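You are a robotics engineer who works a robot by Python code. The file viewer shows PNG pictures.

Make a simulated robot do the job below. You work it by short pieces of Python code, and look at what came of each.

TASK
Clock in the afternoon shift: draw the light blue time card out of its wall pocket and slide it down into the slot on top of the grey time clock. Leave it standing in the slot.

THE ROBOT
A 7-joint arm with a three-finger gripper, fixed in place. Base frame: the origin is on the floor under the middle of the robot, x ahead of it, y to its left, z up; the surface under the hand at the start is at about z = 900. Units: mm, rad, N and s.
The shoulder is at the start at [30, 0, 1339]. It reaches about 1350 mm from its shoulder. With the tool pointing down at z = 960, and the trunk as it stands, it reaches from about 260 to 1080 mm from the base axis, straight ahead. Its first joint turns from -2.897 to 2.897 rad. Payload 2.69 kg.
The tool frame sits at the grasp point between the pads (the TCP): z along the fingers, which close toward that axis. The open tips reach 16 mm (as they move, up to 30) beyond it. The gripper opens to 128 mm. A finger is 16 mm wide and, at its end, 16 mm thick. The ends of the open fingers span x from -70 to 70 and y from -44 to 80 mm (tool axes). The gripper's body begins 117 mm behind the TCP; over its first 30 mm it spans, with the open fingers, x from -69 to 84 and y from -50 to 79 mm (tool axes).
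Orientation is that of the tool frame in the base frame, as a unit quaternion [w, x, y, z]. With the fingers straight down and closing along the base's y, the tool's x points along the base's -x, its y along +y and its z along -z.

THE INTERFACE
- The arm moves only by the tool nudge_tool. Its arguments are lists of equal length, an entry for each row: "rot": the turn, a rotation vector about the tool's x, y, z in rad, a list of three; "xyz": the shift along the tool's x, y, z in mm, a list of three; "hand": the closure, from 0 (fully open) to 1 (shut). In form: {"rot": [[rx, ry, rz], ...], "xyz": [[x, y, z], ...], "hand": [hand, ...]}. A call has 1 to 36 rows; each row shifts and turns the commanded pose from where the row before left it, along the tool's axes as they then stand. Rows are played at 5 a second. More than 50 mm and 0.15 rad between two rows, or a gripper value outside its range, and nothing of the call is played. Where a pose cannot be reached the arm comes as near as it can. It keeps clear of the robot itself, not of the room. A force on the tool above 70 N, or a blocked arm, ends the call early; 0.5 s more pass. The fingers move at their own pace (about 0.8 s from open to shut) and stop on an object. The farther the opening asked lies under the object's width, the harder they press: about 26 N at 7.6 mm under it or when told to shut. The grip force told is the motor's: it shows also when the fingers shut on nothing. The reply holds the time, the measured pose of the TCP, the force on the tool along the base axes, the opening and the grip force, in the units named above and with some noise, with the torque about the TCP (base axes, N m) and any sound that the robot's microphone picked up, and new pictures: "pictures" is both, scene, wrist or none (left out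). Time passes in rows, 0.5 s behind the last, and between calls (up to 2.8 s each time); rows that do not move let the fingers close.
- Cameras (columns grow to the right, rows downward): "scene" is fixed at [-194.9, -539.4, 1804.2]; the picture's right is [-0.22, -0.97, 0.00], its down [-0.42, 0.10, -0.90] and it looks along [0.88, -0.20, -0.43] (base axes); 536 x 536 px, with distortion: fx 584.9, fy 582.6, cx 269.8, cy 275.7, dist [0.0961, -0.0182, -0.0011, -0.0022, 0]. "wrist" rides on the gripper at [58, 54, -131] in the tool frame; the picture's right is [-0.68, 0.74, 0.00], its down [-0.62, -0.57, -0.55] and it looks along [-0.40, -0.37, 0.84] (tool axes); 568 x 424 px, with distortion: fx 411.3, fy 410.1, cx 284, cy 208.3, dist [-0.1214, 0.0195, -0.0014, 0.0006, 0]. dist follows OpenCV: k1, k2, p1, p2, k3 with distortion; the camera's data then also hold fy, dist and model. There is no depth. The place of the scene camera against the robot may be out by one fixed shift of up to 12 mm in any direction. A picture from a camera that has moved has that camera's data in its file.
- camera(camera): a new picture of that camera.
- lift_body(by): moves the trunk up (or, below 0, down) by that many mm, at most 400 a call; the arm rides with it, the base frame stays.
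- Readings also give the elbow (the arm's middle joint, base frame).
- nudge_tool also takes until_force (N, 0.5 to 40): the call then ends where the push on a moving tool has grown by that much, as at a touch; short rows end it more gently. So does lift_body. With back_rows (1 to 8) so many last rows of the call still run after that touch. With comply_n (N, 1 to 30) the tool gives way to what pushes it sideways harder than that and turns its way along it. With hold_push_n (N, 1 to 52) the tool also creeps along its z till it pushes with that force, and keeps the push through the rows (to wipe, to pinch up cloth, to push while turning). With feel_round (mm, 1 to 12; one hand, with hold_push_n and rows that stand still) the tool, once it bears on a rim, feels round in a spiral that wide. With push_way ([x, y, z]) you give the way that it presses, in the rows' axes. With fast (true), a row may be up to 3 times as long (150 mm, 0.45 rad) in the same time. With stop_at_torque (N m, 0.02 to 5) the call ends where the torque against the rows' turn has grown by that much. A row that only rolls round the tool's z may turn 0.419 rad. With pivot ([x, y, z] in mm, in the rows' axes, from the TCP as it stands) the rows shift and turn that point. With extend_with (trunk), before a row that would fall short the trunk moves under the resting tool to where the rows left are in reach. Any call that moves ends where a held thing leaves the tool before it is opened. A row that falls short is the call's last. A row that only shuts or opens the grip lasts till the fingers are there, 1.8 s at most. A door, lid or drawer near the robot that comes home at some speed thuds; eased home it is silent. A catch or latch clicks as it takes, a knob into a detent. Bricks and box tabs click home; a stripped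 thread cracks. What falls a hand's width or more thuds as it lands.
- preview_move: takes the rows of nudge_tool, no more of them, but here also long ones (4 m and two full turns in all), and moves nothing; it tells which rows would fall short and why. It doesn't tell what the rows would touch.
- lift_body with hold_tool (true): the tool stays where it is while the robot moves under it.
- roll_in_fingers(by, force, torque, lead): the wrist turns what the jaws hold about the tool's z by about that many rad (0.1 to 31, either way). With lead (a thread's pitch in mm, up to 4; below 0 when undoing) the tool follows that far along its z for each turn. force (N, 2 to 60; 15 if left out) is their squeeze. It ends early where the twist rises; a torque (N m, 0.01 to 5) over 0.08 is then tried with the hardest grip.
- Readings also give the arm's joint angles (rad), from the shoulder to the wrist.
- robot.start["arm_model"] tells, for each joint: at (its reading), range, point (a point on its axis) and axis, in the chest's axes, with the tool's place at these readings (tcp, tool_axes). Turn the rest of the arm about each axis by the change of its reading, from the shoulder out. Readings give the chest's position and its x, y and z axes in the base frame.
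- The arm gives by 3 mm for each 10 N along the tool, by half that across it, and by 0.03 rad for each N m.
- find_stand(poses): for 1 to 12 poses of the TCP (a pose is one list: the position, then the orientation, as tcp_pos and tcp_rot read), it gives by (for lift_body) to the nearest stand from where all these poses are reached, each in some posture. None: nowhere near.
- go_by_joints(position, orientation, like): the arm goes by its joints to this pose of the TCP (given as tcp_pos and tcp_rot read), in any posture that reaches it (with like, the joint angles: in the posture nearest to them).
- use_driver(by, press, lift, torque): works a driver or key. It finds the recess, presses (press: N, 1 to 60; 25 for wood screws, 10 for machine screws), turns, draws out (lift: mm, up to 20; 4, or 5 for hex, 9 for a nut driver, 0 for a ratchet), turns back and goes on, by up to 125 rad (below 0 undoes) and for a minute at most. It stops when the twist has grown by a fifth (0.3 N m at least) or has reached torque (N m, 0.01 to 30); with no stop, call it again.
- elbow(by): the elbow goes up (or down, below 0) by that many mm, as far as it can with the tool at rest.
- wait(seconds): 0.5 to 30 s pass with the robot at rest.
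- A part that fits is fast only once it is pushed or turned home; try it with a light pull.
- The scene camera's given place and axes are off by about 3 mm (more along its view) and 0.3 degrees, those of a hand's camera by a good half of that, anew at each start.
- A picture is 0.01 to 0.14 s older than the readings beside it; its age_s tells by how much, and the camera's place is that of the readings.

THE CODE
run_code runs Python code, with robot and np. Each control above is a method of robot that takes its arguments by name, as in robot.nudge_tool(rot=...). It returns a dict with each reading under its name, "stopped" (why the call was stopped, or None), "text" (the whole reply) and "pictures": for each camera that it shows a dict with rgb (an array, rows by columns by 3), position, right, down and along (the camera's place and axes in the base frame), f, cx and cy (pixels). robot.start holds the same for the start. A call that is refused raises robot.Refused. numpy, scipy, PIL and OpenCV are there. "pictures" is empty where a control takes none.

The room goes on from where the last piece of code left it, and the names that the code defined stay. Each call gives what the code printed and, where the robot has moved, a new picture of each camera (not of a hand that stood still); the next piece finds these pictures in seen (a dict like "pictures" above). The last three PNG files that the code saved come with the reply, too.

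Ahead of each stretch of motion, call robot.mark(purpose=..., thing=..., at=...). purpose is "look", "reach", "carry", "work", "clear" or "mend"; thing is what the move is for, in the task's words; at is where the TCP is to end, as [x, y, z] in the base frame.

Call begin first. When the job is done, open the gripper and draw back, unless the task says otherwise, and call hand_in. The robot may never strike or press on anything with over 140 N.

Request:
begin()

```text
The code runs in /workdir/runs/start0.
time_s: 0.0
tcp_pos: [464.8, -446.5, 1577.1]
tcp_rot: [0.0, 0.0, 1.0, 0.0]
ft_force: [-0.1, 0.1, 0.4]
ft_torque: [-0.02, 0.0, -0.01]
gripper_width: 127.8
grip_force: 0.0
joint angles: [0.799, 0.024, 0.199, 1.466, 0.0, 1.45, -0.799]
elbow: [107.0, -80.1, 1874.9]
trunk travel left (down, up): [-286.0, 64.0]
chest position: [-0.1, 0.2, 1339.4]
chest axes: [[1.0, 0.0001, -0.0001], [-0.0001, 1.0, 0.0], [0.0001, 0.0, 1.0]]
at 0 s; pictures: scene, wrist
```

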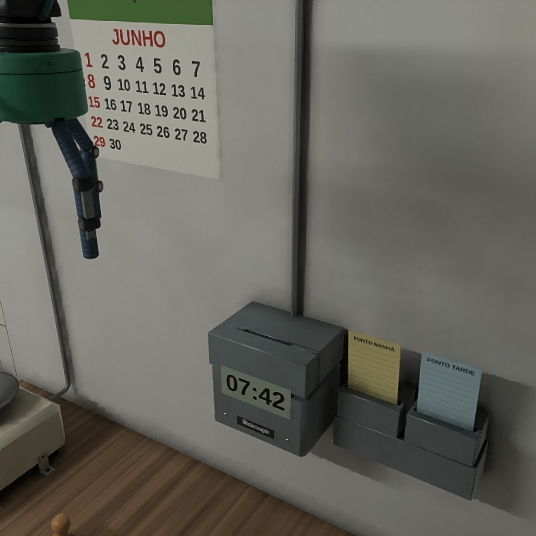

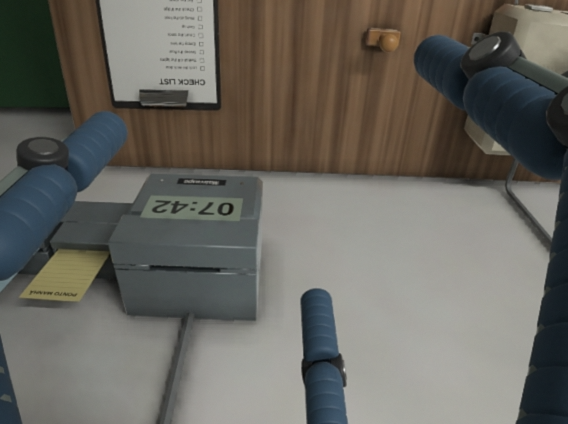

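```python
import cv2, json
from PIL import Image
s=robot.start
print(s.keys())
print(s['text'])
print(s['arm_model'])
for k,p in s['pictures'].items():
    print(k,{a:b for a,b in p.items() if a!='rgb'})
def up(rgb,box,sc,name):
    x0,y0,x1,y1=box
    im=Image.fromarray(rgb[y0:y1,x0:x1]).resize(((x1-x0)*sc,(y1-y0)*sc),Image.BICUBIC)
    im.save(name)
S0=s['pictures']['scene'];W0=s['pictures']['wrist']
up(S0['rgb'],(190,280,510,520),4,'a.png')
up(W0['rgb'],(0,150,300,350),4,'b.png')
```

```text
dict_keys(['stopped', 'text', 'time_s', 'tcp_pos', 'tcp_rot', 'ft_force', 'ft_torque', 'gripper_width', 'grip_force', 'joint angles', 'elbow', 'trunk travel left (down, up)', 'chest position', 'chest axes', 'pictures', 'arm_model'])
time_s: 0.0
tcp_pos: [464.8, -446.5, 1577.1]
tcp_rot: [0.0, 0.0, 1.0, 0.0]
ft_force: [-0.1, 0.1, 0.4]
ft_torque: [-0.02, 0.0, -0.01]
gripper_width: 127.8
grip_force: 0.0
joint angles: [0.799, 0.024, 0.199, 1.466, 0.0, 1.45, -0.799]
elbow: [107.0, -80.1, 1874.9]
trunk travel left (down, up): [-286.0, 64.0]
chest position: [-0.1, 0.2, 1339.4]
chest axes: [[1.0, 0.0001, -0.0001], [-0.0001, 1.0, 0.0], [0.0001, 0.0, 1.0]]
{'at': [0.79866, 0.02513, 0.19967, 1.46608, 0.0, 1.45072, -0.79866], 'range': [[-2.86234, 2.86234], [-1.46608, 2.05949], [-0.45379, 1.65806], [0.03491, 2.56563], [-2.86234, 2.86234], [-2.00713, 2.00713], [-3.00197, 3.00197]], 'point': [[29.9, 0.0, -177.7], [29.9, 0.1, 0.3], [34.7, -4.9, 275.8], [108.2, -80.3, 534.4], [224.7, -200.0, 559.6], [464.4, -446.1, 518.2], [464.4, -446.1, 448.2]], 'axis': [[0.0001, 0.0, -1.0], [0.7164, 0.6977, 0.0], [0.7164, 0.6977, 0.0], [0.7164, 0.6977, 0.0], [0.6927, -0.7113, -0.1197], [0.7164, 0.6977, 0.0], [0.0, -0.0001, -1.0]], 'slides': [False, False, False, False, False, False, False], 'tcp': [464.4, -446.1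, 238.2], 'tool_axes': [[-1.0, 0.0, 0.0], [0.0, 1.0, -0.0001], [0.0, -0.0001, -1.0]]}
scene {'position': array([-194.9, -539.4, 1804.2]), 'right': array([-0.2248, -0.9744,  0.    ]), 'down': array([-0.4178,  0.0964, -0.9034]), 'along': array([ 0.8803, -0.2031, -0.4288]), 'f': 584.9, 'cx': 269.8, 'cy': 275.7, 'fy': 582.6, 'dist': array([ 0.0961, -0.0182, -0.0011, -0.0022,  0.    ]), 'model': 'radial', 'age_s': 0.02}
wrist {'position': array([ 406.2, -391.4, 1708.3]), 'right': array([6.764e-01, 7.366e-01, 7.000e-04]), 'down': array([ 0.6161, -0.5662,  0.5476]), 'along': array([ 0.4038, -0.3699, -0.8367]), 'f': 411.3, 'cx': 284.0, 'cy': 208.3, 'fy': 410.1, 'dist': array([-0.1214,  0.0195, -0.0014,  0.0006,  0.    ]), 'model': 'radial', 'age_s': 0.026}
at 0 s; pictures: a.png, b.png
```

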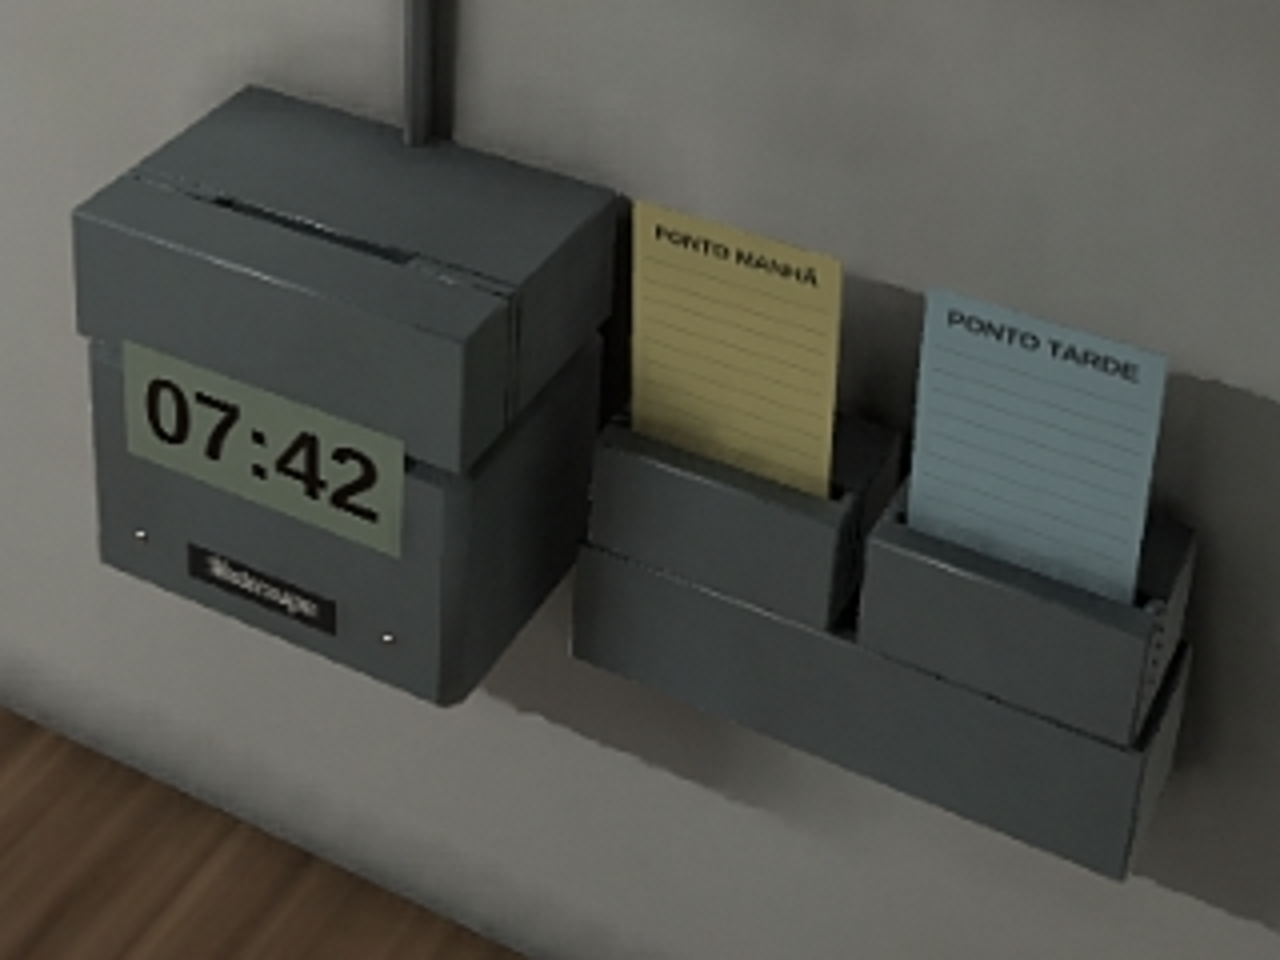

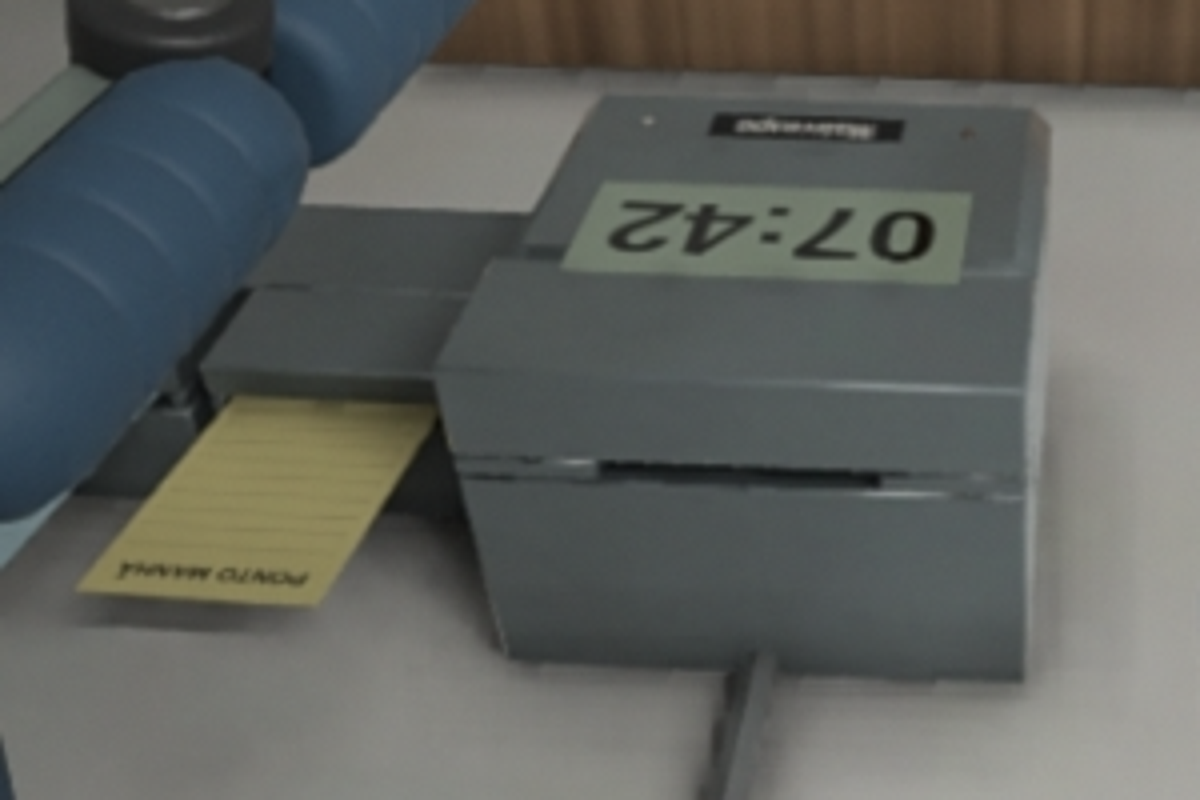

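```python
from scipy.spatial.transform import Rotation as Rot
np.set_printoptions(precision=3,suppress=True,linewidth=150)
def KD(p): return np.array([[p['f'],0,p['cx']],[0,p['fy'],p['cy']],[0,0,1.]]),np.array(p['dist'],float)
def CR(p):
    R=np.array([p['right'],p['down'],p['along']]).T
    u,_,vt=np.linalg.svd(R);return u@vt
def ray(p,uv):
    K,D=KD(p)
    n=cv2.undistortPointsIter(np.array([[uv]],float),K,D,None,None,(3,100,1e-9))[0,0]
    d=CR(p)@np.array([n[0],n[1],1]);return np.array(p['position'],float),d/np.linalg.norm(d)
def proj(p,X):
    K,D=KD(p);X=np.atleast_2d(X).astype(float)
    c=(X-p['position'])@CR(p)
    return cv2.projectPoints(c,np.zeros(3),np.zeros(3),K,D)[0][:,0]
def tri(*obs):
    A=np.zeros((3,3));b=np.zeros(3);rs=[]
    for p,uv in obs:
        o,d=ray(p,uv);M=np.eye(3)-np.outer(d,d);A+=M;b+=M@o;rs.append((o,M))
    X=np.linalg.solve(A,b);return X,[round(float(np.linalg.norm(M@(X-o))),1) for o,M in rs]
def z2(X,Y,box,sc): return (box[0]+(X+.5)/sc-.5,box[1]+(Y+.5)/sc-.5)
def onplane(p,uv,P,n):
    o,d=ray(p,uv);return o+d*((P-o)@n)/(d@n)
a=lambda X,Y:z2(X,Y,(190,280),4);b=lambda X,Y:z2(X,Y,(0,150),4)
pts={'FL':((75,211),(1035,390)),'FR':((463,338),(437,372)),'BL':((250,85),(1025,680)),'BR':((622,192),(508,657)),
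'yTL':((634,198),(318,605)),'yTR':((842,258),(78,591)),'yBR':((829,498),(234,396)),'sL':((215,201),(880,480)),'sR':((410,260),(600,470)),
'dTL':((124,340),(961,284)),'dTR':((404,441),(561,269)),'dBL':((128,451),(973,193)),'dBR':((400,557),(605,182)),'scrL':((140,536),(967,133)),'scrR':((388,637),(648,121))}
P0={}
for k,(u,v) in pts.items():
    X,e=tri((S0,a(*u)),(W0,b(*v)));P0[k]=X;print(k,X,e)
```

```text
FL [ 614.777 -624.911 1319.269] [0.7, 0.7]
FR [ 484.26  -748.982 1326.223] [0.3, 0.3]
BL [ 701.471 -714.614 1322.256] [0.7, 0.7]
BR [ 573.288 -841.243 1323.877] [0.1, 0.1]
yTL [ 501.678 -818.144 1365.966] [0.6, 0.6]
yTR [ 445.973 -874.259 1366.56 ] [0.6, 0.6]
yBR [ 452.519 -882.625 1256.518] [0.3, 0.3]
sL [ 604.136 -681.018 1324.058] [1.1, 1.1]
sR [ 542.541 -744.838 1324.186] [0.3, 0.3]
dTL [ 592.812 -640.157 1270.363] [0.1, 0.1]
dTR [ 499.203 -731.546 1272.743] [0.1, 0.1]
dBL [ 591.375 -639.598 1216.82 ] [0.2, 0.2]
dBR [ 498.819 -730.772 1219.253] [0.1, 0.1]
scrL [ 586.529 -642.607 1176.769] [0.2, 0.2]
scrR [ 501.599 -726.656 1178.174] [0.8, 0.8]
at 0 s; pictures: none, as the robot has not moved
```

```python
th=0.7987
A=np.array([np.sin(th),np.cos(th),0]);F=np.array([np.cos(th),-np.sin(th),0]);Z=np.array([0,0,1.])
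Wm=np.array([F,A,Z])
for k,X in P0.items():print(k,Wm@X)
n=np.cross(A,P0['yTR']-P0['yBR']);n/=np.linalg.norm(n)
for k,u in {'bTL':(926,289),'bTR':(1167,356),'bBL':(908,527),'bBR':(1134,604)}.items():
    print(k,Wm@onplane(S0,a(*u),P0['yTR'],n))
def avg(cam,n=6):
    ps=[robot.camera(camera=cam)['pictures'][cam] for i in range(n)]
    p=dict(ps[-1]);p['rgb']=np.mean([q['rgb'].astype(float) for q in ps],0).round().astype(np.uint8)
    for k in ('position','right','down','along'): p[k]=np.mean([q[k] for q in ps],0)
    return p
S1=avg('scene');W1=avg('wrist')
def upg(rgb,box,sc,name,g=1.8):
    x0,y0,x1,y1=box
    r=np.clip(rgb[y0:y1,x0:x1].astype(float)*g,0,255).astype(np.uint8)
    Image.fromarray(r).resize(((x1-x0)*sc,(y1-y0)*sc),Image.BICUBIC).save(name)
upg(S1['rgb'],(325,320,505,510),6,'a.png')
upg(S1['rgb'],(200,295,350,405),8,'b.png')
upg(W1['rgb'],(0,0,568,424),2,'c.png',1.3)
```

```text
FL [ 876.609    4.495 1319.269]
FR [ 874.446 -175.571 1326.223]
BL [1001.358    4.026 1322.256]
BR [1002.656 -176.152 1323.877]
yTL [ 936.149 -211.342 1365.966]
yTR [ 937.491 -290.4   1366.56 ]
yBR [ 948.051 -291.546 1256.518]
sL [ 909.384  -42.272 1324.058]
sR [ 912.137 -130.924 1324.186]
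dTL [ 872.209  -21.878 1270.363]
dTR [ 872.379 -152.701 1272.743]
dBL [ 870.806  -22.518 1216.82 ]
dBR [ 871.557 -152.436 1219.253]
scrL [ 869.581  -28.089 1176.769]
scrR [ 870.547 -147.573 1178.174]
bTL [ 937.779 -320.305 1363.558]
bTR [ 937.513 -399.7   1366.331]
bBL [ 948.095 -321.527 1256.054]
bBR [ 947.857 -401.264 1258.54 ]
at 0 s; pictures: a.png, b.png, c.png
```

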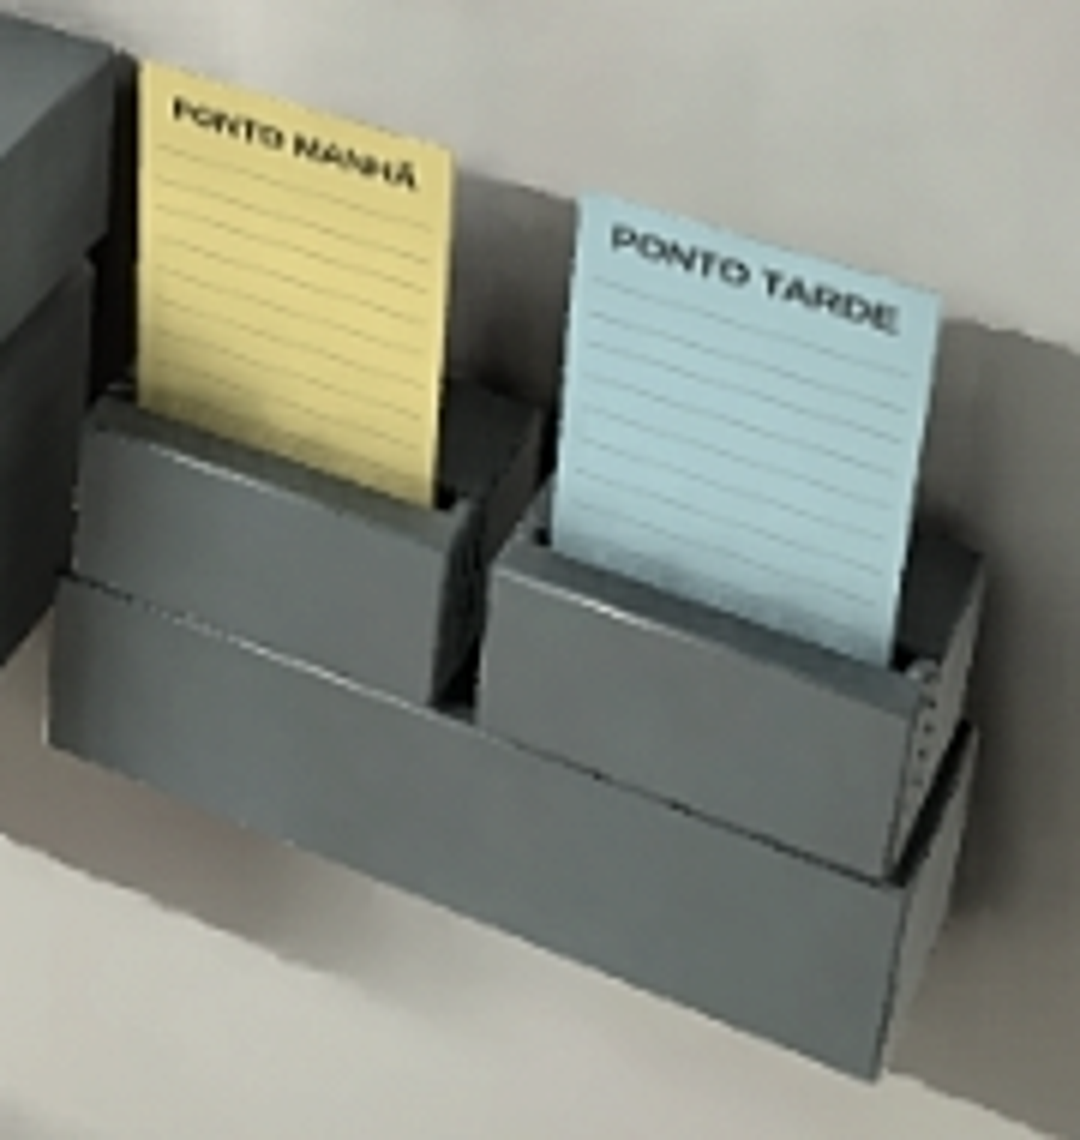

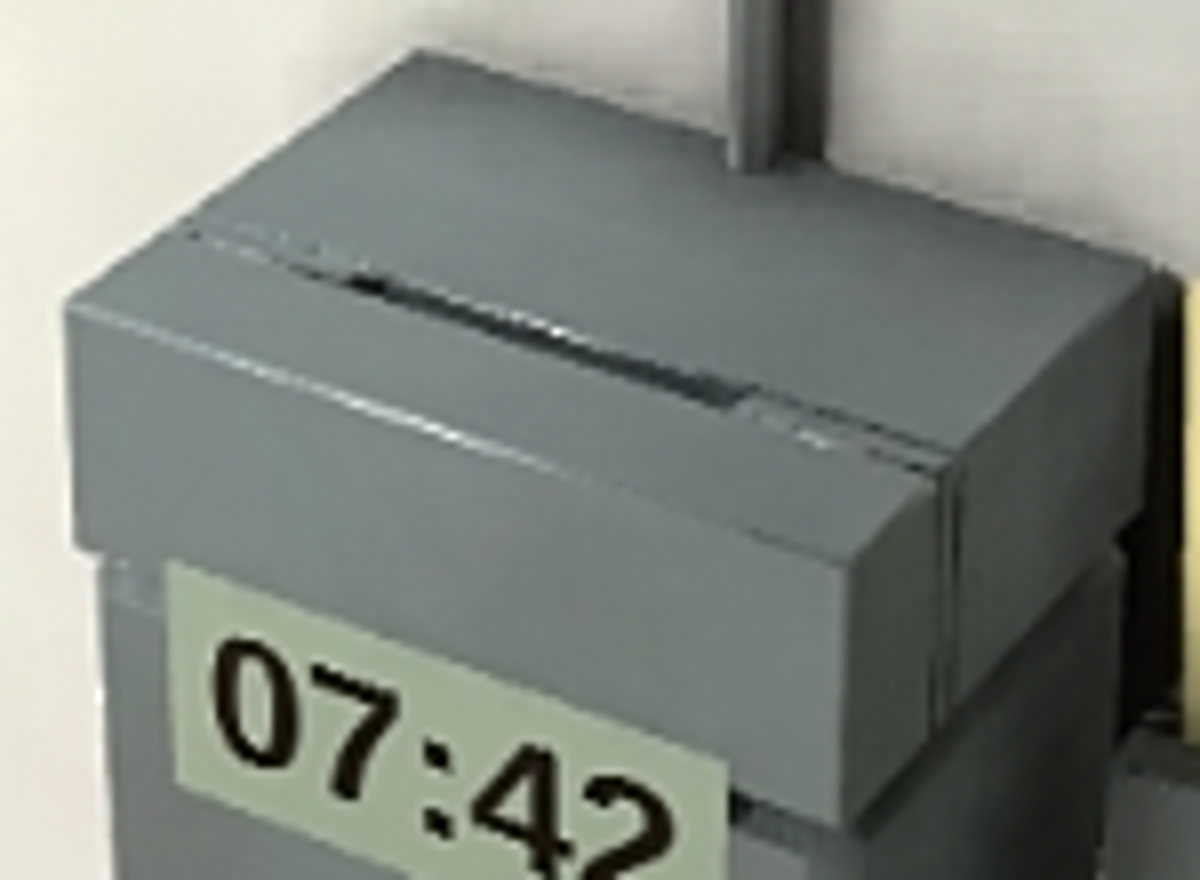

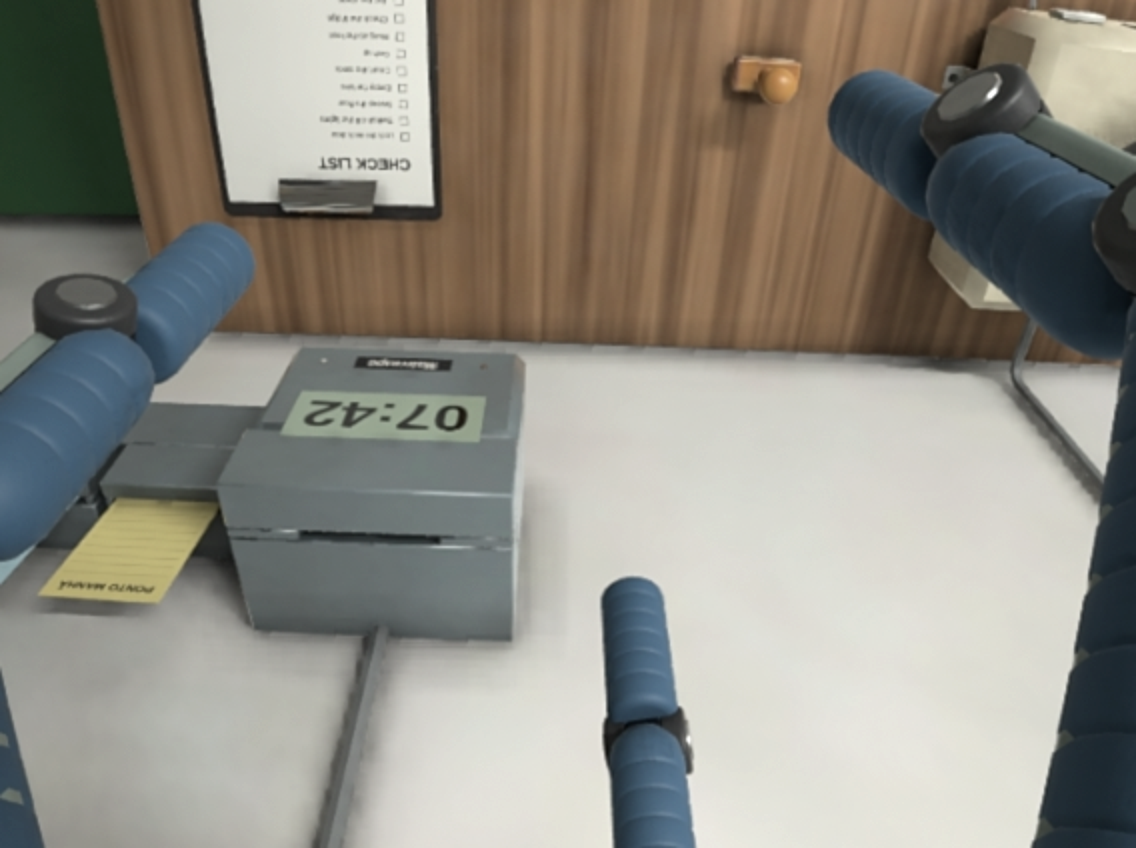

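```python
def q2R(q): return Rot.from_quat([q[1],q[2],q[3],q[0]]).as_matrix()
def R2q(R): q=Rot.from_matrix(R).as_quat();return [q[3],q[0],q[1],q[2]]
def Wp(f,a_,z): return f*F+a_*A+z*Z
def toolR(lean,yaw=0):
    z=-Z*np.cos(lean)+F*np.sin(lean);x=-A;y=np.cross(z,x)
    return Rot.from_rotvec(Z*yaw).as_matrix()@np.array([x,y,z]).T
def rows_from(p,R,poses):
    rot=[];xyz=[]
    for p1,R1 in poses:
        xyz.append((R.T@(p1-p)).tolist());rot.append(Rot.from_matrix(R.T@R1).as_rotvec().tolist());p,R=p1,R1
    return rot,xyz
cp=np.array(s['tcp_pos']);cR=q2R(s['tcp_rot'])
L=np.radians(5.5)
route=[(Wp(933,-360,1430),toolR(L)),(Wp(941,-360,1355),toolR(L)),(Wp(932,-360,1445),toolR(L)),(Wp(900,-290,1510),toolR(0.03)),(Wp(913,-86,1515),toolR(0)),(Wp(913,-86,1430),toolR(0)),(Wp(900,-86,1530),toolR(0))]
rot,xyz=rows_from(cp,cR,route)
print(robot.preview_move(rot=rot,xyz=xyz,hand=[0.5]*len(rot))['text'])
print(robot.find_stand(poses=[list(p)+R2q(R) for p,R in route])['text'])
o,d=ray(S0,(83,85));v=cp-o;nn=np.cross(d,Z);print('body radius',abs(v@nn)/np.linalg.norm(nn))
c=lambda X,Y:z2(X,Y,(200,295),8)
for uv in [(728,165),(768,175),(790,155)]:print(Wm@onplane(S1,c(*uv),Z*1323,Z))
```

```text
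every row is in reach
by: None
body radius 49.903673218541265
[ 991.331  -80.497 1323.   ]
[ 992.185  -89.726 1323.   ]
[1002.106  -89.259 1323.   ]
at 0 s; pictures: scene, wrist
```

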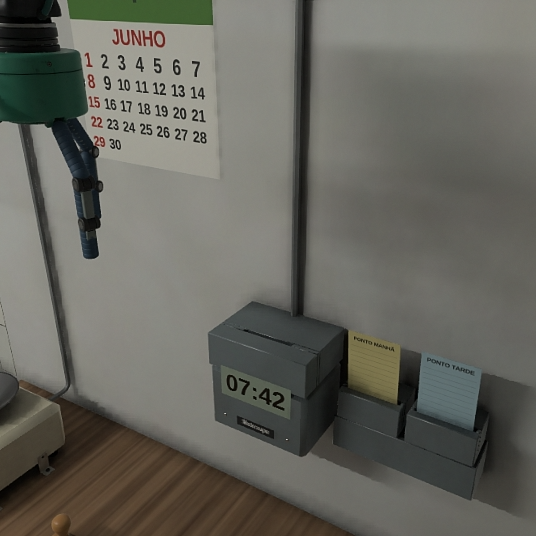

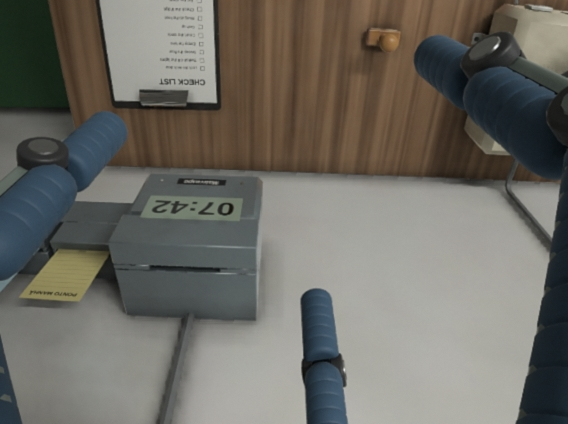

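```python
for p,R in route:
    w=p-280*R[:,2]
    print(Wm@p,np.linalg.norm(w-np.array([30,0,1339.4])).round(),robot.find_stand(poses=[list(p)+R2q(R)])['text'])
print(robot.find_stand(poses=[list(cp)+R2q(cR)])['text'])
```

```text
[ 933. -360. 1430.] 1032.0 by: None
[ 941. -360. 1355.] 1015.0 by: None
[ 932. -360. 1445.] 1037.0 by: None
[ 900. -290. 1510.] 1029.0 by: None
[ 913.  -86. 1515.] 1007.0 by: 0.0
[ 913.  -86. 1430.] 972.0 by: 0.0
[ 900.  -86. 1530.] 1003.0 by: 0.0
by: 0.0
at 0 s; pictures: scene, wrist
```

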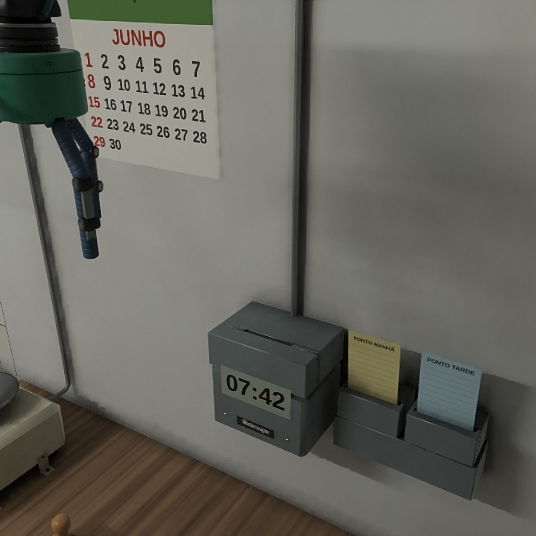

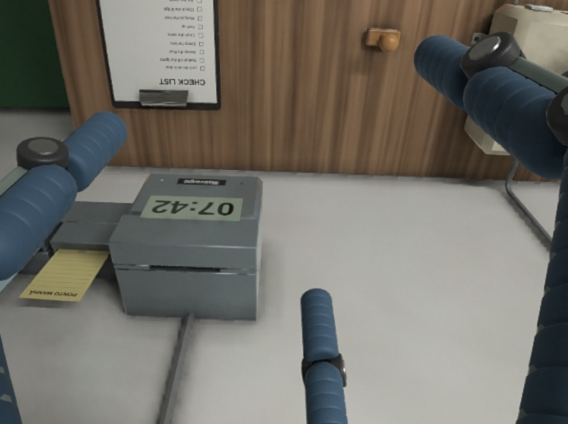

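```python
def toolR2(lean,side,yaw=0):
    # side: turn about the card's normal (tool y); wrist goes to the left (+A) for side>0
    return toolR(lean,yaw)@Rot.from_rotvec([0,side,0]).as_matrix()
for sd in (0,10,20,30):
  for p in (Wp(941,-360,1355),Wp(932,-360,1445),Wp(925,-360,1500)):
    R=toolR2(L,np.radians(sd));w=p-280*R[:,2]
    rot,xyz=rows_from(cp,cR,[(p,R)])
    print(sd,Wm@p,Wm@w,np.linalg.norm(w-np.array([30,0,1339.4])).round(),robot.find_stand(poses=[list(p)+R2q(R)])['text'],'|',robot.preview_move(rot=rot,xyz=xyz,hand=[0.5])['text'])
```

```text
0 [ 941. -360. 1355.] [ 914.163 -360.    1633.711] 1015.0 by: None | every row is in reach
0 [ 932. -360. 1445.] [ 905.163 -360.    1723.711] 1037.0 by: None | every row is in reach
0 [ 925. -360. 1500.] [ 898.163 -360.    1778.711] 1053.0 by: None | every row is in reach
10 [ 941. -360. 1355.] [ 914.571 -311.379 1629.477] 997.0 by: 0.0 | every row is in reach
10 [ 932. -360. 1445.] [ 905.571 -311.379 1719.477] 1019.0 by: None | every row is in reach
10 [ 925. -360. 1500.] [ 898.571 -311.379 1774.477] 1035.0 by: None | every row is in reach
20 [ 941. -360. 1355.] [ 915.782 -264.234 1616.903] 979.0 by: 0.0 | every row is in reach
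20 [ 932. -360. 1445.] [ 906.782 -264.234 1706.903] 1001.0 by: 0.0 | every row is in reach
20 [ 925. -360. 1500.] [ 899.782 -264.234 1761.903] 1016.0 by: None | every row is in reach
30 [ 941. -360. 1355.] [ 917.759 -220.    1596.371] 964.0 by: 0.0 | every row is in reach
30 [ 932. -360. 1445.] [ 908.759 -220.    1686.371] 983.0 by: 0.0 | every row is in reach
30 [ 925. -360. 1500.] [ 901.759 -220.    1741.371] 998.0 by: 0.0 | every row is in reach
at 0 s; pictures: scene, wrist
```

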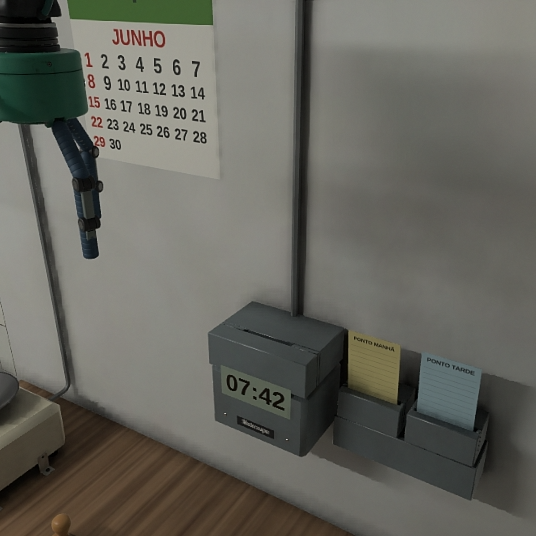

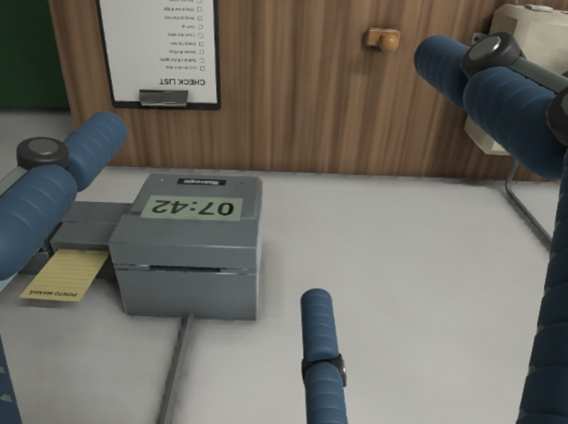

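```python
from scipy.spatial.transform import Slerp
from math import comb
def bez(P,t):
    n=len(P)-1;return sum(comb(n,i)*t**i*(1-t)**(n-i)*P[i] for i in range(n+1))
ch=0.0
def plan(ctrl,R1,n,h1=None):
    h1=ch if h1 is None else h1
    P=[cp]+list(ctrl);tt=np.linspace(0,1,400);pp=np.array([bez(P,t) for t in tt])
    sl=np.r_[0,np.cumsum(np.linalg.norm(np.diff(pp,axis=0),axis=1))]+tt*1e-6
    S=Slerp([0,1],Rot.from_matrix([cR,R1]));poses=[];hs=[]
    for i in range(1,n+1):
        u=(1-np.cos(np.pi*i/n))/2;t=np.interp(u*sl[-1],sl,tt)
        poses.append((bez(P,t),S(u).as_matrix()));hs.append(float(ch+(h1-ch)*u))
    return poses,hs
def play(poses,hs,**kw):
    global cp,cR,ch
    rot,xyz=rows_from(cp,cR,poses)
    r=robot.nudge_tool(rot=rot,xyz=xyz,hand=hs,**kw)
    cp,cR=poses[-1];ch=hs[-1]
    print(r['text']);mp=np.array(r['tcp_pos']);mR=q2R(r['tcp_rot'])
    print('wall frame',Wm@mp,'cmd',Wm@cp,'rot err',Wm@Rot.from_matrix(mR@cR.T).as_rotvec(),'F',Wm@np.array(r['ft_force']))
    if r['stopped']: cp,cR=mp,mR
    return r
tgt=Wp(930,-360,1438)
poses,hs=plan([Wp(900,-340,1520),tgt],toolR(L),18,0.5)
rot,xyz=rows_from(cp,cR,poses);print(np.linalg.norm(xyz,axis=1).max(),robot.preview_move(rot=rot,xyz=xyz,hand=hs)['text'])
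robot.mark(purpose='reach',thing='light blue time card',at=tgt.tolist())
r=play(poses,hs)
S2=avg('scene');W2=avg('wrist')
upg(W2['rgb'],(0,0,568,424),2,'c.png',1.3)
```

```text
43.98627826768595 every row is in reach
time_s: 4.0
tcp_pos: [390.3, -916.9, 1436.4]
tcp_rot: [0.019, -0.375, 0.926, -0.045]
ft_force: [-0.9, 0.0, -0.4]
ft_torque: [0.01, -0.01, 0.02]
gripper_width: 64.8
grip_force: 0.1
joint angles: [1.208, 0.862, 0.042, 0.632, 0.04, 1.517, -1.977]
elbow: [191.9, -424.1, 1650.3]
joints allow a turn about the tool's z of: [4.887, -0.873]
trunk travel left (down, up): [-286.0, 64.0]
chest position: [-0.3, -0.1, 1339.4]
chest axes: [[1.0, 0.0001, 0.0001], [-0.0001, 1.0, 0.0003], [-0.0001, -0.0003, 1.0]]
wall frame [ 929.201 -360.035 1436.4  ] cmd [ 930. -360. 1438.] rot err [ 0.001 -0.002 -0.002] F [-0.628 -0.645 -0.4  ]
at 4 s; pictures: scene, wrist, c.png
```

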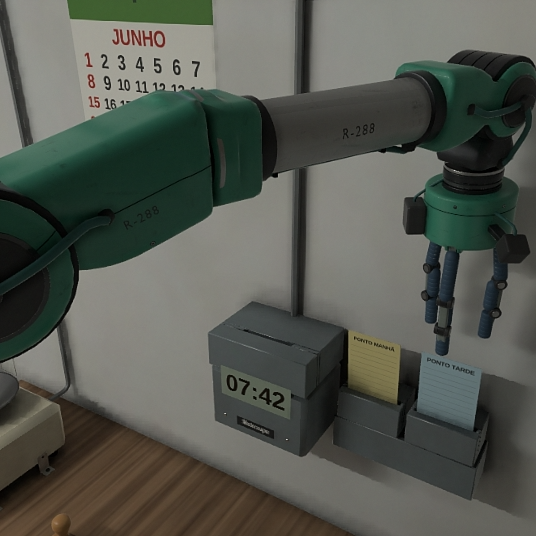

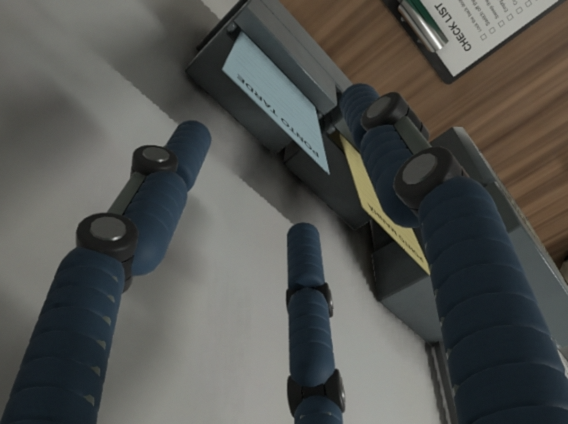

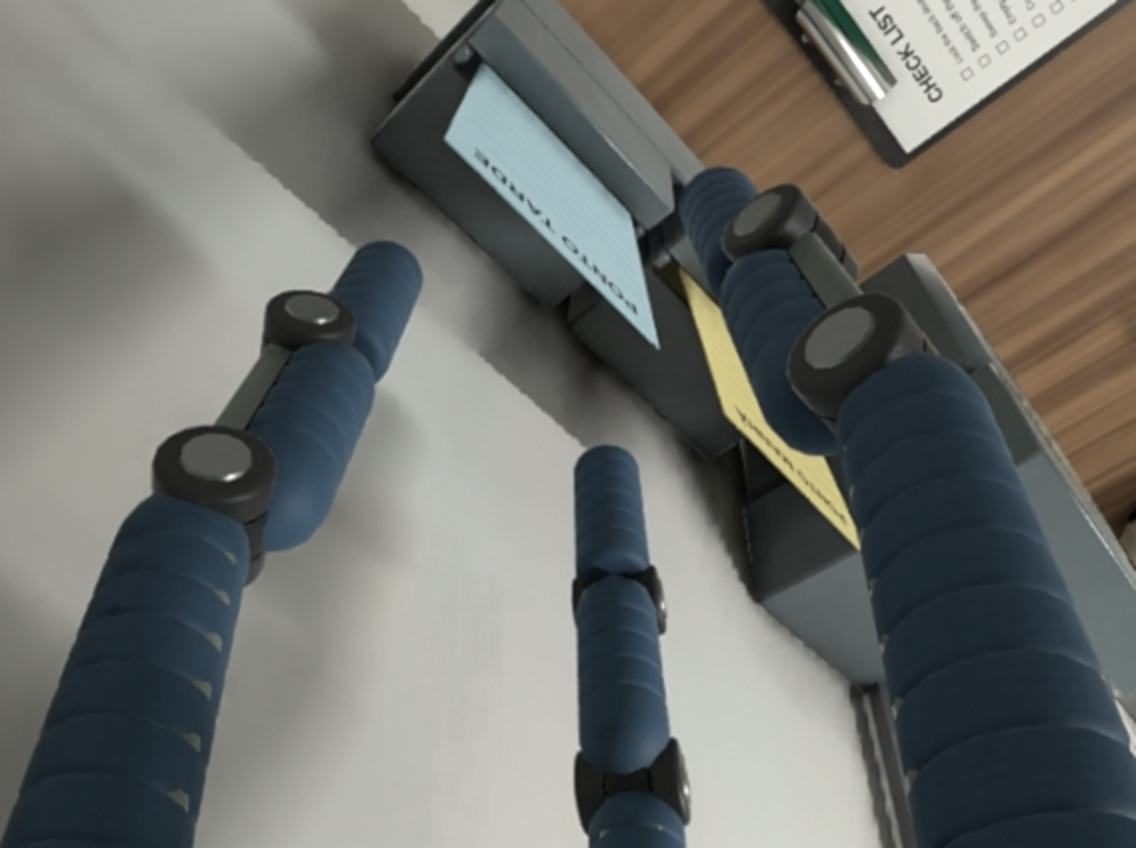

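```python
upg(W2['rgb'],(175,0,375,190),6,'a.png',1.6)
upg(S2['rgb'],(400,230,530,450),6,'b.png',1.8)
upg(W1['rgb'],(90,225,280,330),7,'c.png',1.5)
```

```text
at 4 s; pictures: a.png, b.png, c.png
```

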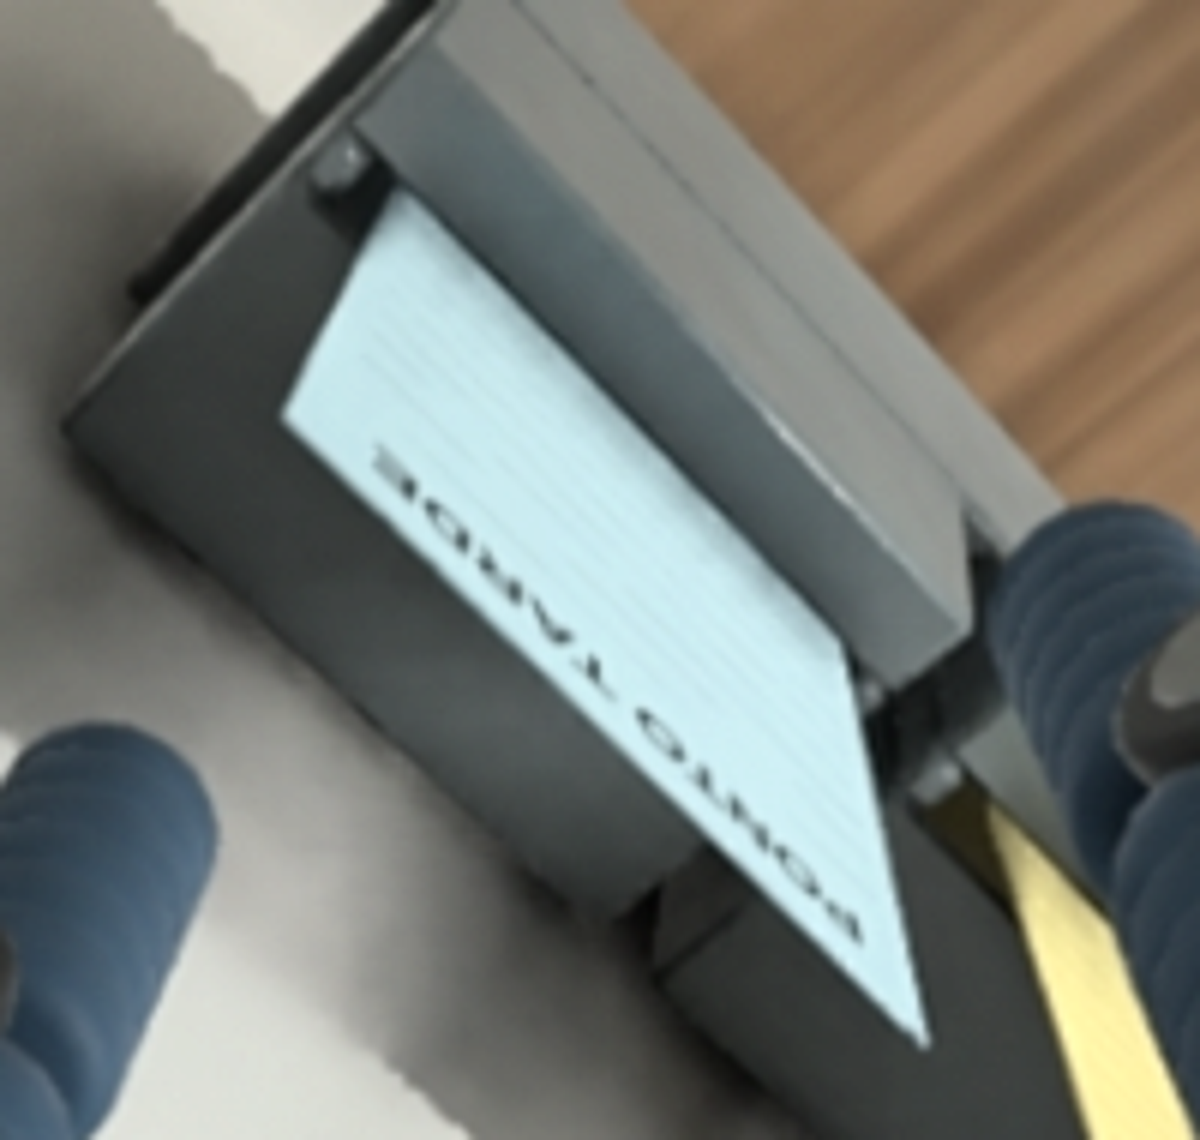

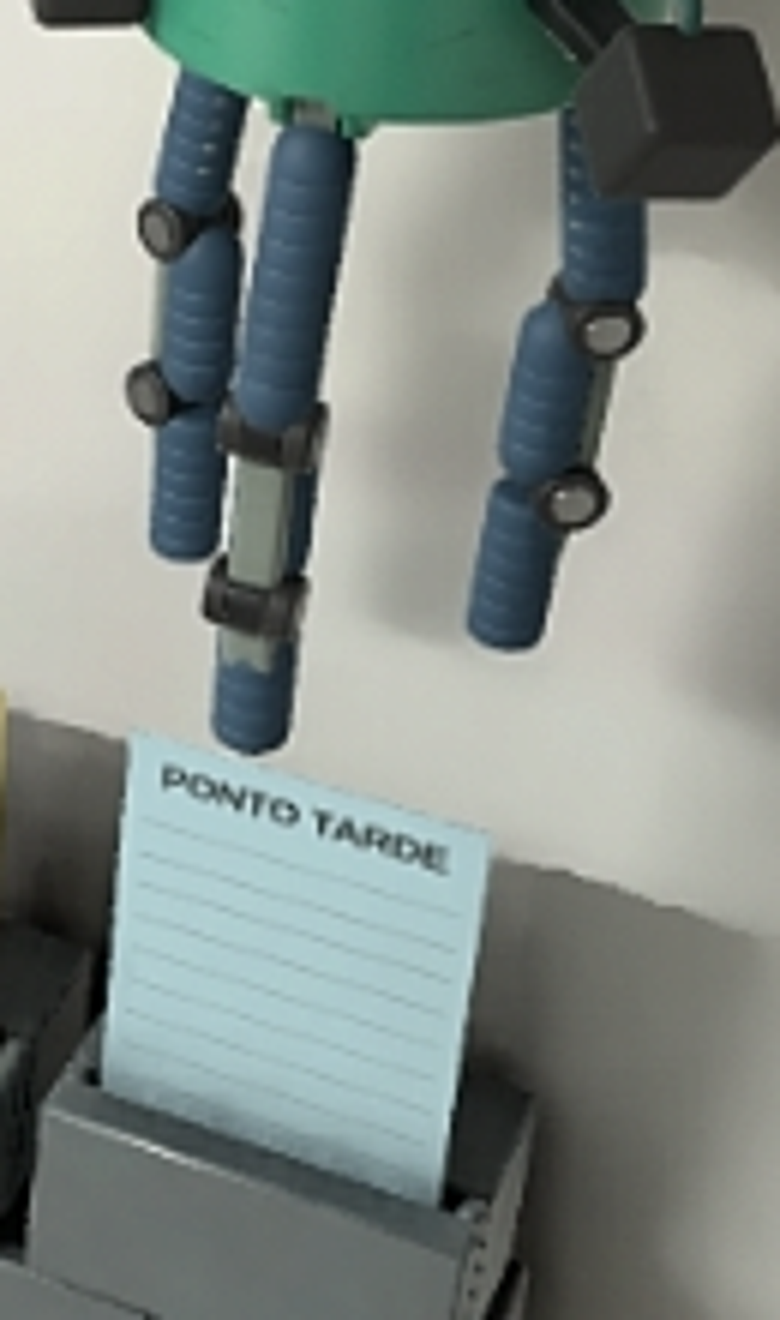

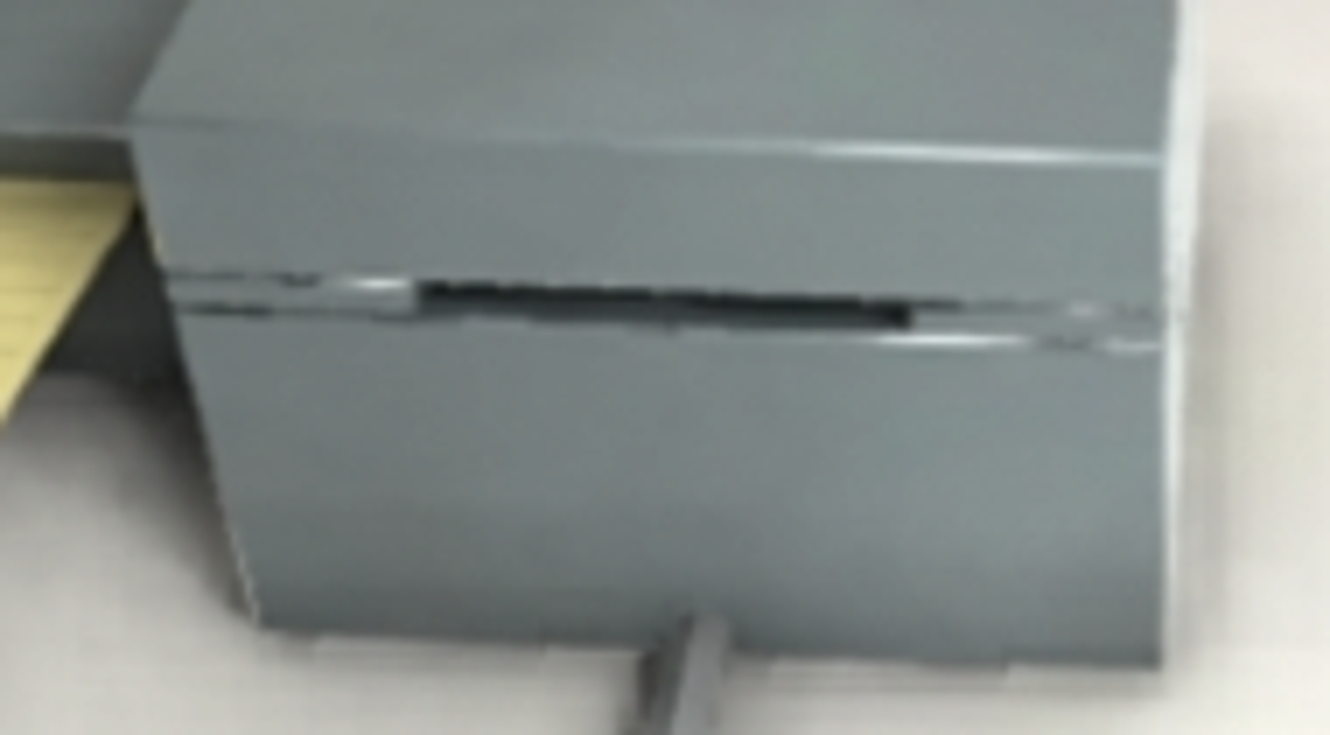

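```python
w2=lambda X,Y:z2(X,Y,(175,0),6);s2=lambda X,Y:z2(X,Y,(400,230),6);s1=lambda X,Y:z2(X,Y,(325,320),6);wf=lambda X,Y:z2(X,Y,(0,0),2)
mp=np.array(r['tcp_pos']);mR=q2R(r['tcp_rot']);mp2,mR2=mp,mR
obs={'bTL':[(S2,s2(130,727)),(W2,w2(929,1052))],'bTR':[(S2,s2(492,832)),(W2,w2(279,416))],
'bBL':[(S2,s2(102,1090)),(W2,w2(840,636))],'bBR':[(S2,s2(440,1207)),(W2,w2(399,186))],
'pFL':[(S2,s2(43,1107)),(W2,w2(968,632))],'pFR':[(S2,s2(458,1259)),(W2,w2(432,42))],'pBR':[(S2,s2(535,1093)),(W2,w2(63,425))],
'yTR':[(S2,s1(455,147)),(W2,wf(724,414)),(W0,b(78,591))],
'BR':[(S2,c(1155,265)),(W2,wf(758,602)),(W0,b(508,657))],
'tipR':[(S2,s2(506,632)),(W2,wf(386,270))],'tipL':[(S2,s2(185,545)),(W2,wf(606,467))],'tipF':[(S2,s2(250,735)),(W2,wf(719,200))],
'knR':[(S2,s2(572,500)),(W2,wf(311,309))]}
P2={}
for k,o in obs.items():
    X,e=tri(*o);P2[k]=X;print(k,Wm@X,e,'tool',mR.T@(X-mp))
print(Wm@tri((W2,wf(724,414)),(W0,b(78,591)))[0],Wm@tri((W2,wf(758,602)),(W0,b(508,657)))[0])
print(mR.T@(W2['position']-mp))
```

```text
bTL [ 937.675 -320.293 1365.447] [0.0, 0.0] tool [-39.66   -1.409  71.488]
bTR [ 938.437 -400.941 1366.471] [1.2, 1.2] tool [40.984 -2.477 70.448]
bBL [ 947.603 -322.321 1256.434] [0.8, 0.8] tool [-37.5    -0.662 180.948]
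bBR [ 949.309 -401.5   1257.152] [0.7, 0.7] tool [ 41.673  -2.635 180.305]
pFL [ 934.785 -311.996 1255.581] [0.3, 0.3] tool [-47.792  12.205 180.559]
pFR [ 934.602 -409.977 1256.599] [1.2, 1.2] tool [ 50.188  12.034 179.411]
pBR [1002.176 -409.758 1258.301] [1.2, 1.2] tool [ 49.8   -55.383 184.309]
yTR [ 937.338 -290.785 1366.407] [0.3, 0.7, 0.9] tool [-69.168  -1.091  70.536]
BR [ 999.92  -174.945 1325.982] [1.2, 1.0, 0.3] tool [-185.105  -59.131  117.01 ]
tipR [ 953.22  -393.698 1406.959] [0.8, 0.8] tool [ 33.646 -21.119  31.604]
tipL [ 953.538 -322.814 1406.503] [0.1, 0.1] tool [-37.238 -21.208  32.173]
tipF [ 891.646 -358.452 1401.538] [0.3, 0.3] tool [-1.44  40.78  31.034]
knR [ 945.671 -403.398 1445.967] [1.2, 1.2] tool [ 43.309 -17.437  -7.966]
[ 937.389 -290.886 1366.566] [ 999.779 -174.736 1326.868]
[  59.004   54.209 -131.902]
at 4 s; pictures: none, as the robot has not moved
```

```python
tgt=Wp(943.2,-361.2,1365)
poses,hs=plan([tgt],toolR(np.radians(5.0)),7,0.72)
for h in (0.82,0.9,1.0,1.0,1.0): poses.append(poses[-1]);hs.append(h)
robot.mark(purpose='reach',thing='light blue time card',at=tgt.tolist())
r=play(poses,hs)
S3=avg('scene');W3=avg('wrist');mp3=np.array(r['tcp_pos']);mR3=q2R(r['tcp_rot'])
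upg(W3['rgb'],(0,0,568,424),2,'c.png',1.4)
upg(S3['rgb'],(390,270,520,470),6,'b.png',1.8)
```

```text
time_s: 7.7
tcp_pos: [399.4, -927.7, 1364.9]
tcp_rot: [0.015, -0.375, 0.926, -0.04]
ft_force: [-1.3, 0.5, 0.2]
mean force: [-0.22, 0.05, 0.07]
ft_torque: [0.03, -0.01, -0.02]
gripper_width: 5.7
grip_force: 24.6
joint angles: [1.201, 0.881, 0.087, 0.668, 0.031, 1.426, -1.974]
elbow: [199.5, -433.2, 1634.3]
joints allow a turn about the tool's z of: [4.887, -0.873]
trunk travel left (down, up): [-286.0, 64.0]
chest position: [-0.1, 0.0, 1339.4]
chest axes: [[1.0, 0.0001, -0.0001], [-0.0001, 1.0, 0.0002], [0.0001, -0.0002, 1.0]]
wall frame [ 943.287 -361.049 1364.9  ] cmd [ 943.2 -361.2 1365. ] rot err [-0.002  0.002 -0.003] F [-1.265 -0.583  0.2  ]
at 8 s; pictures: scene, wrist, c.png, b.png
```

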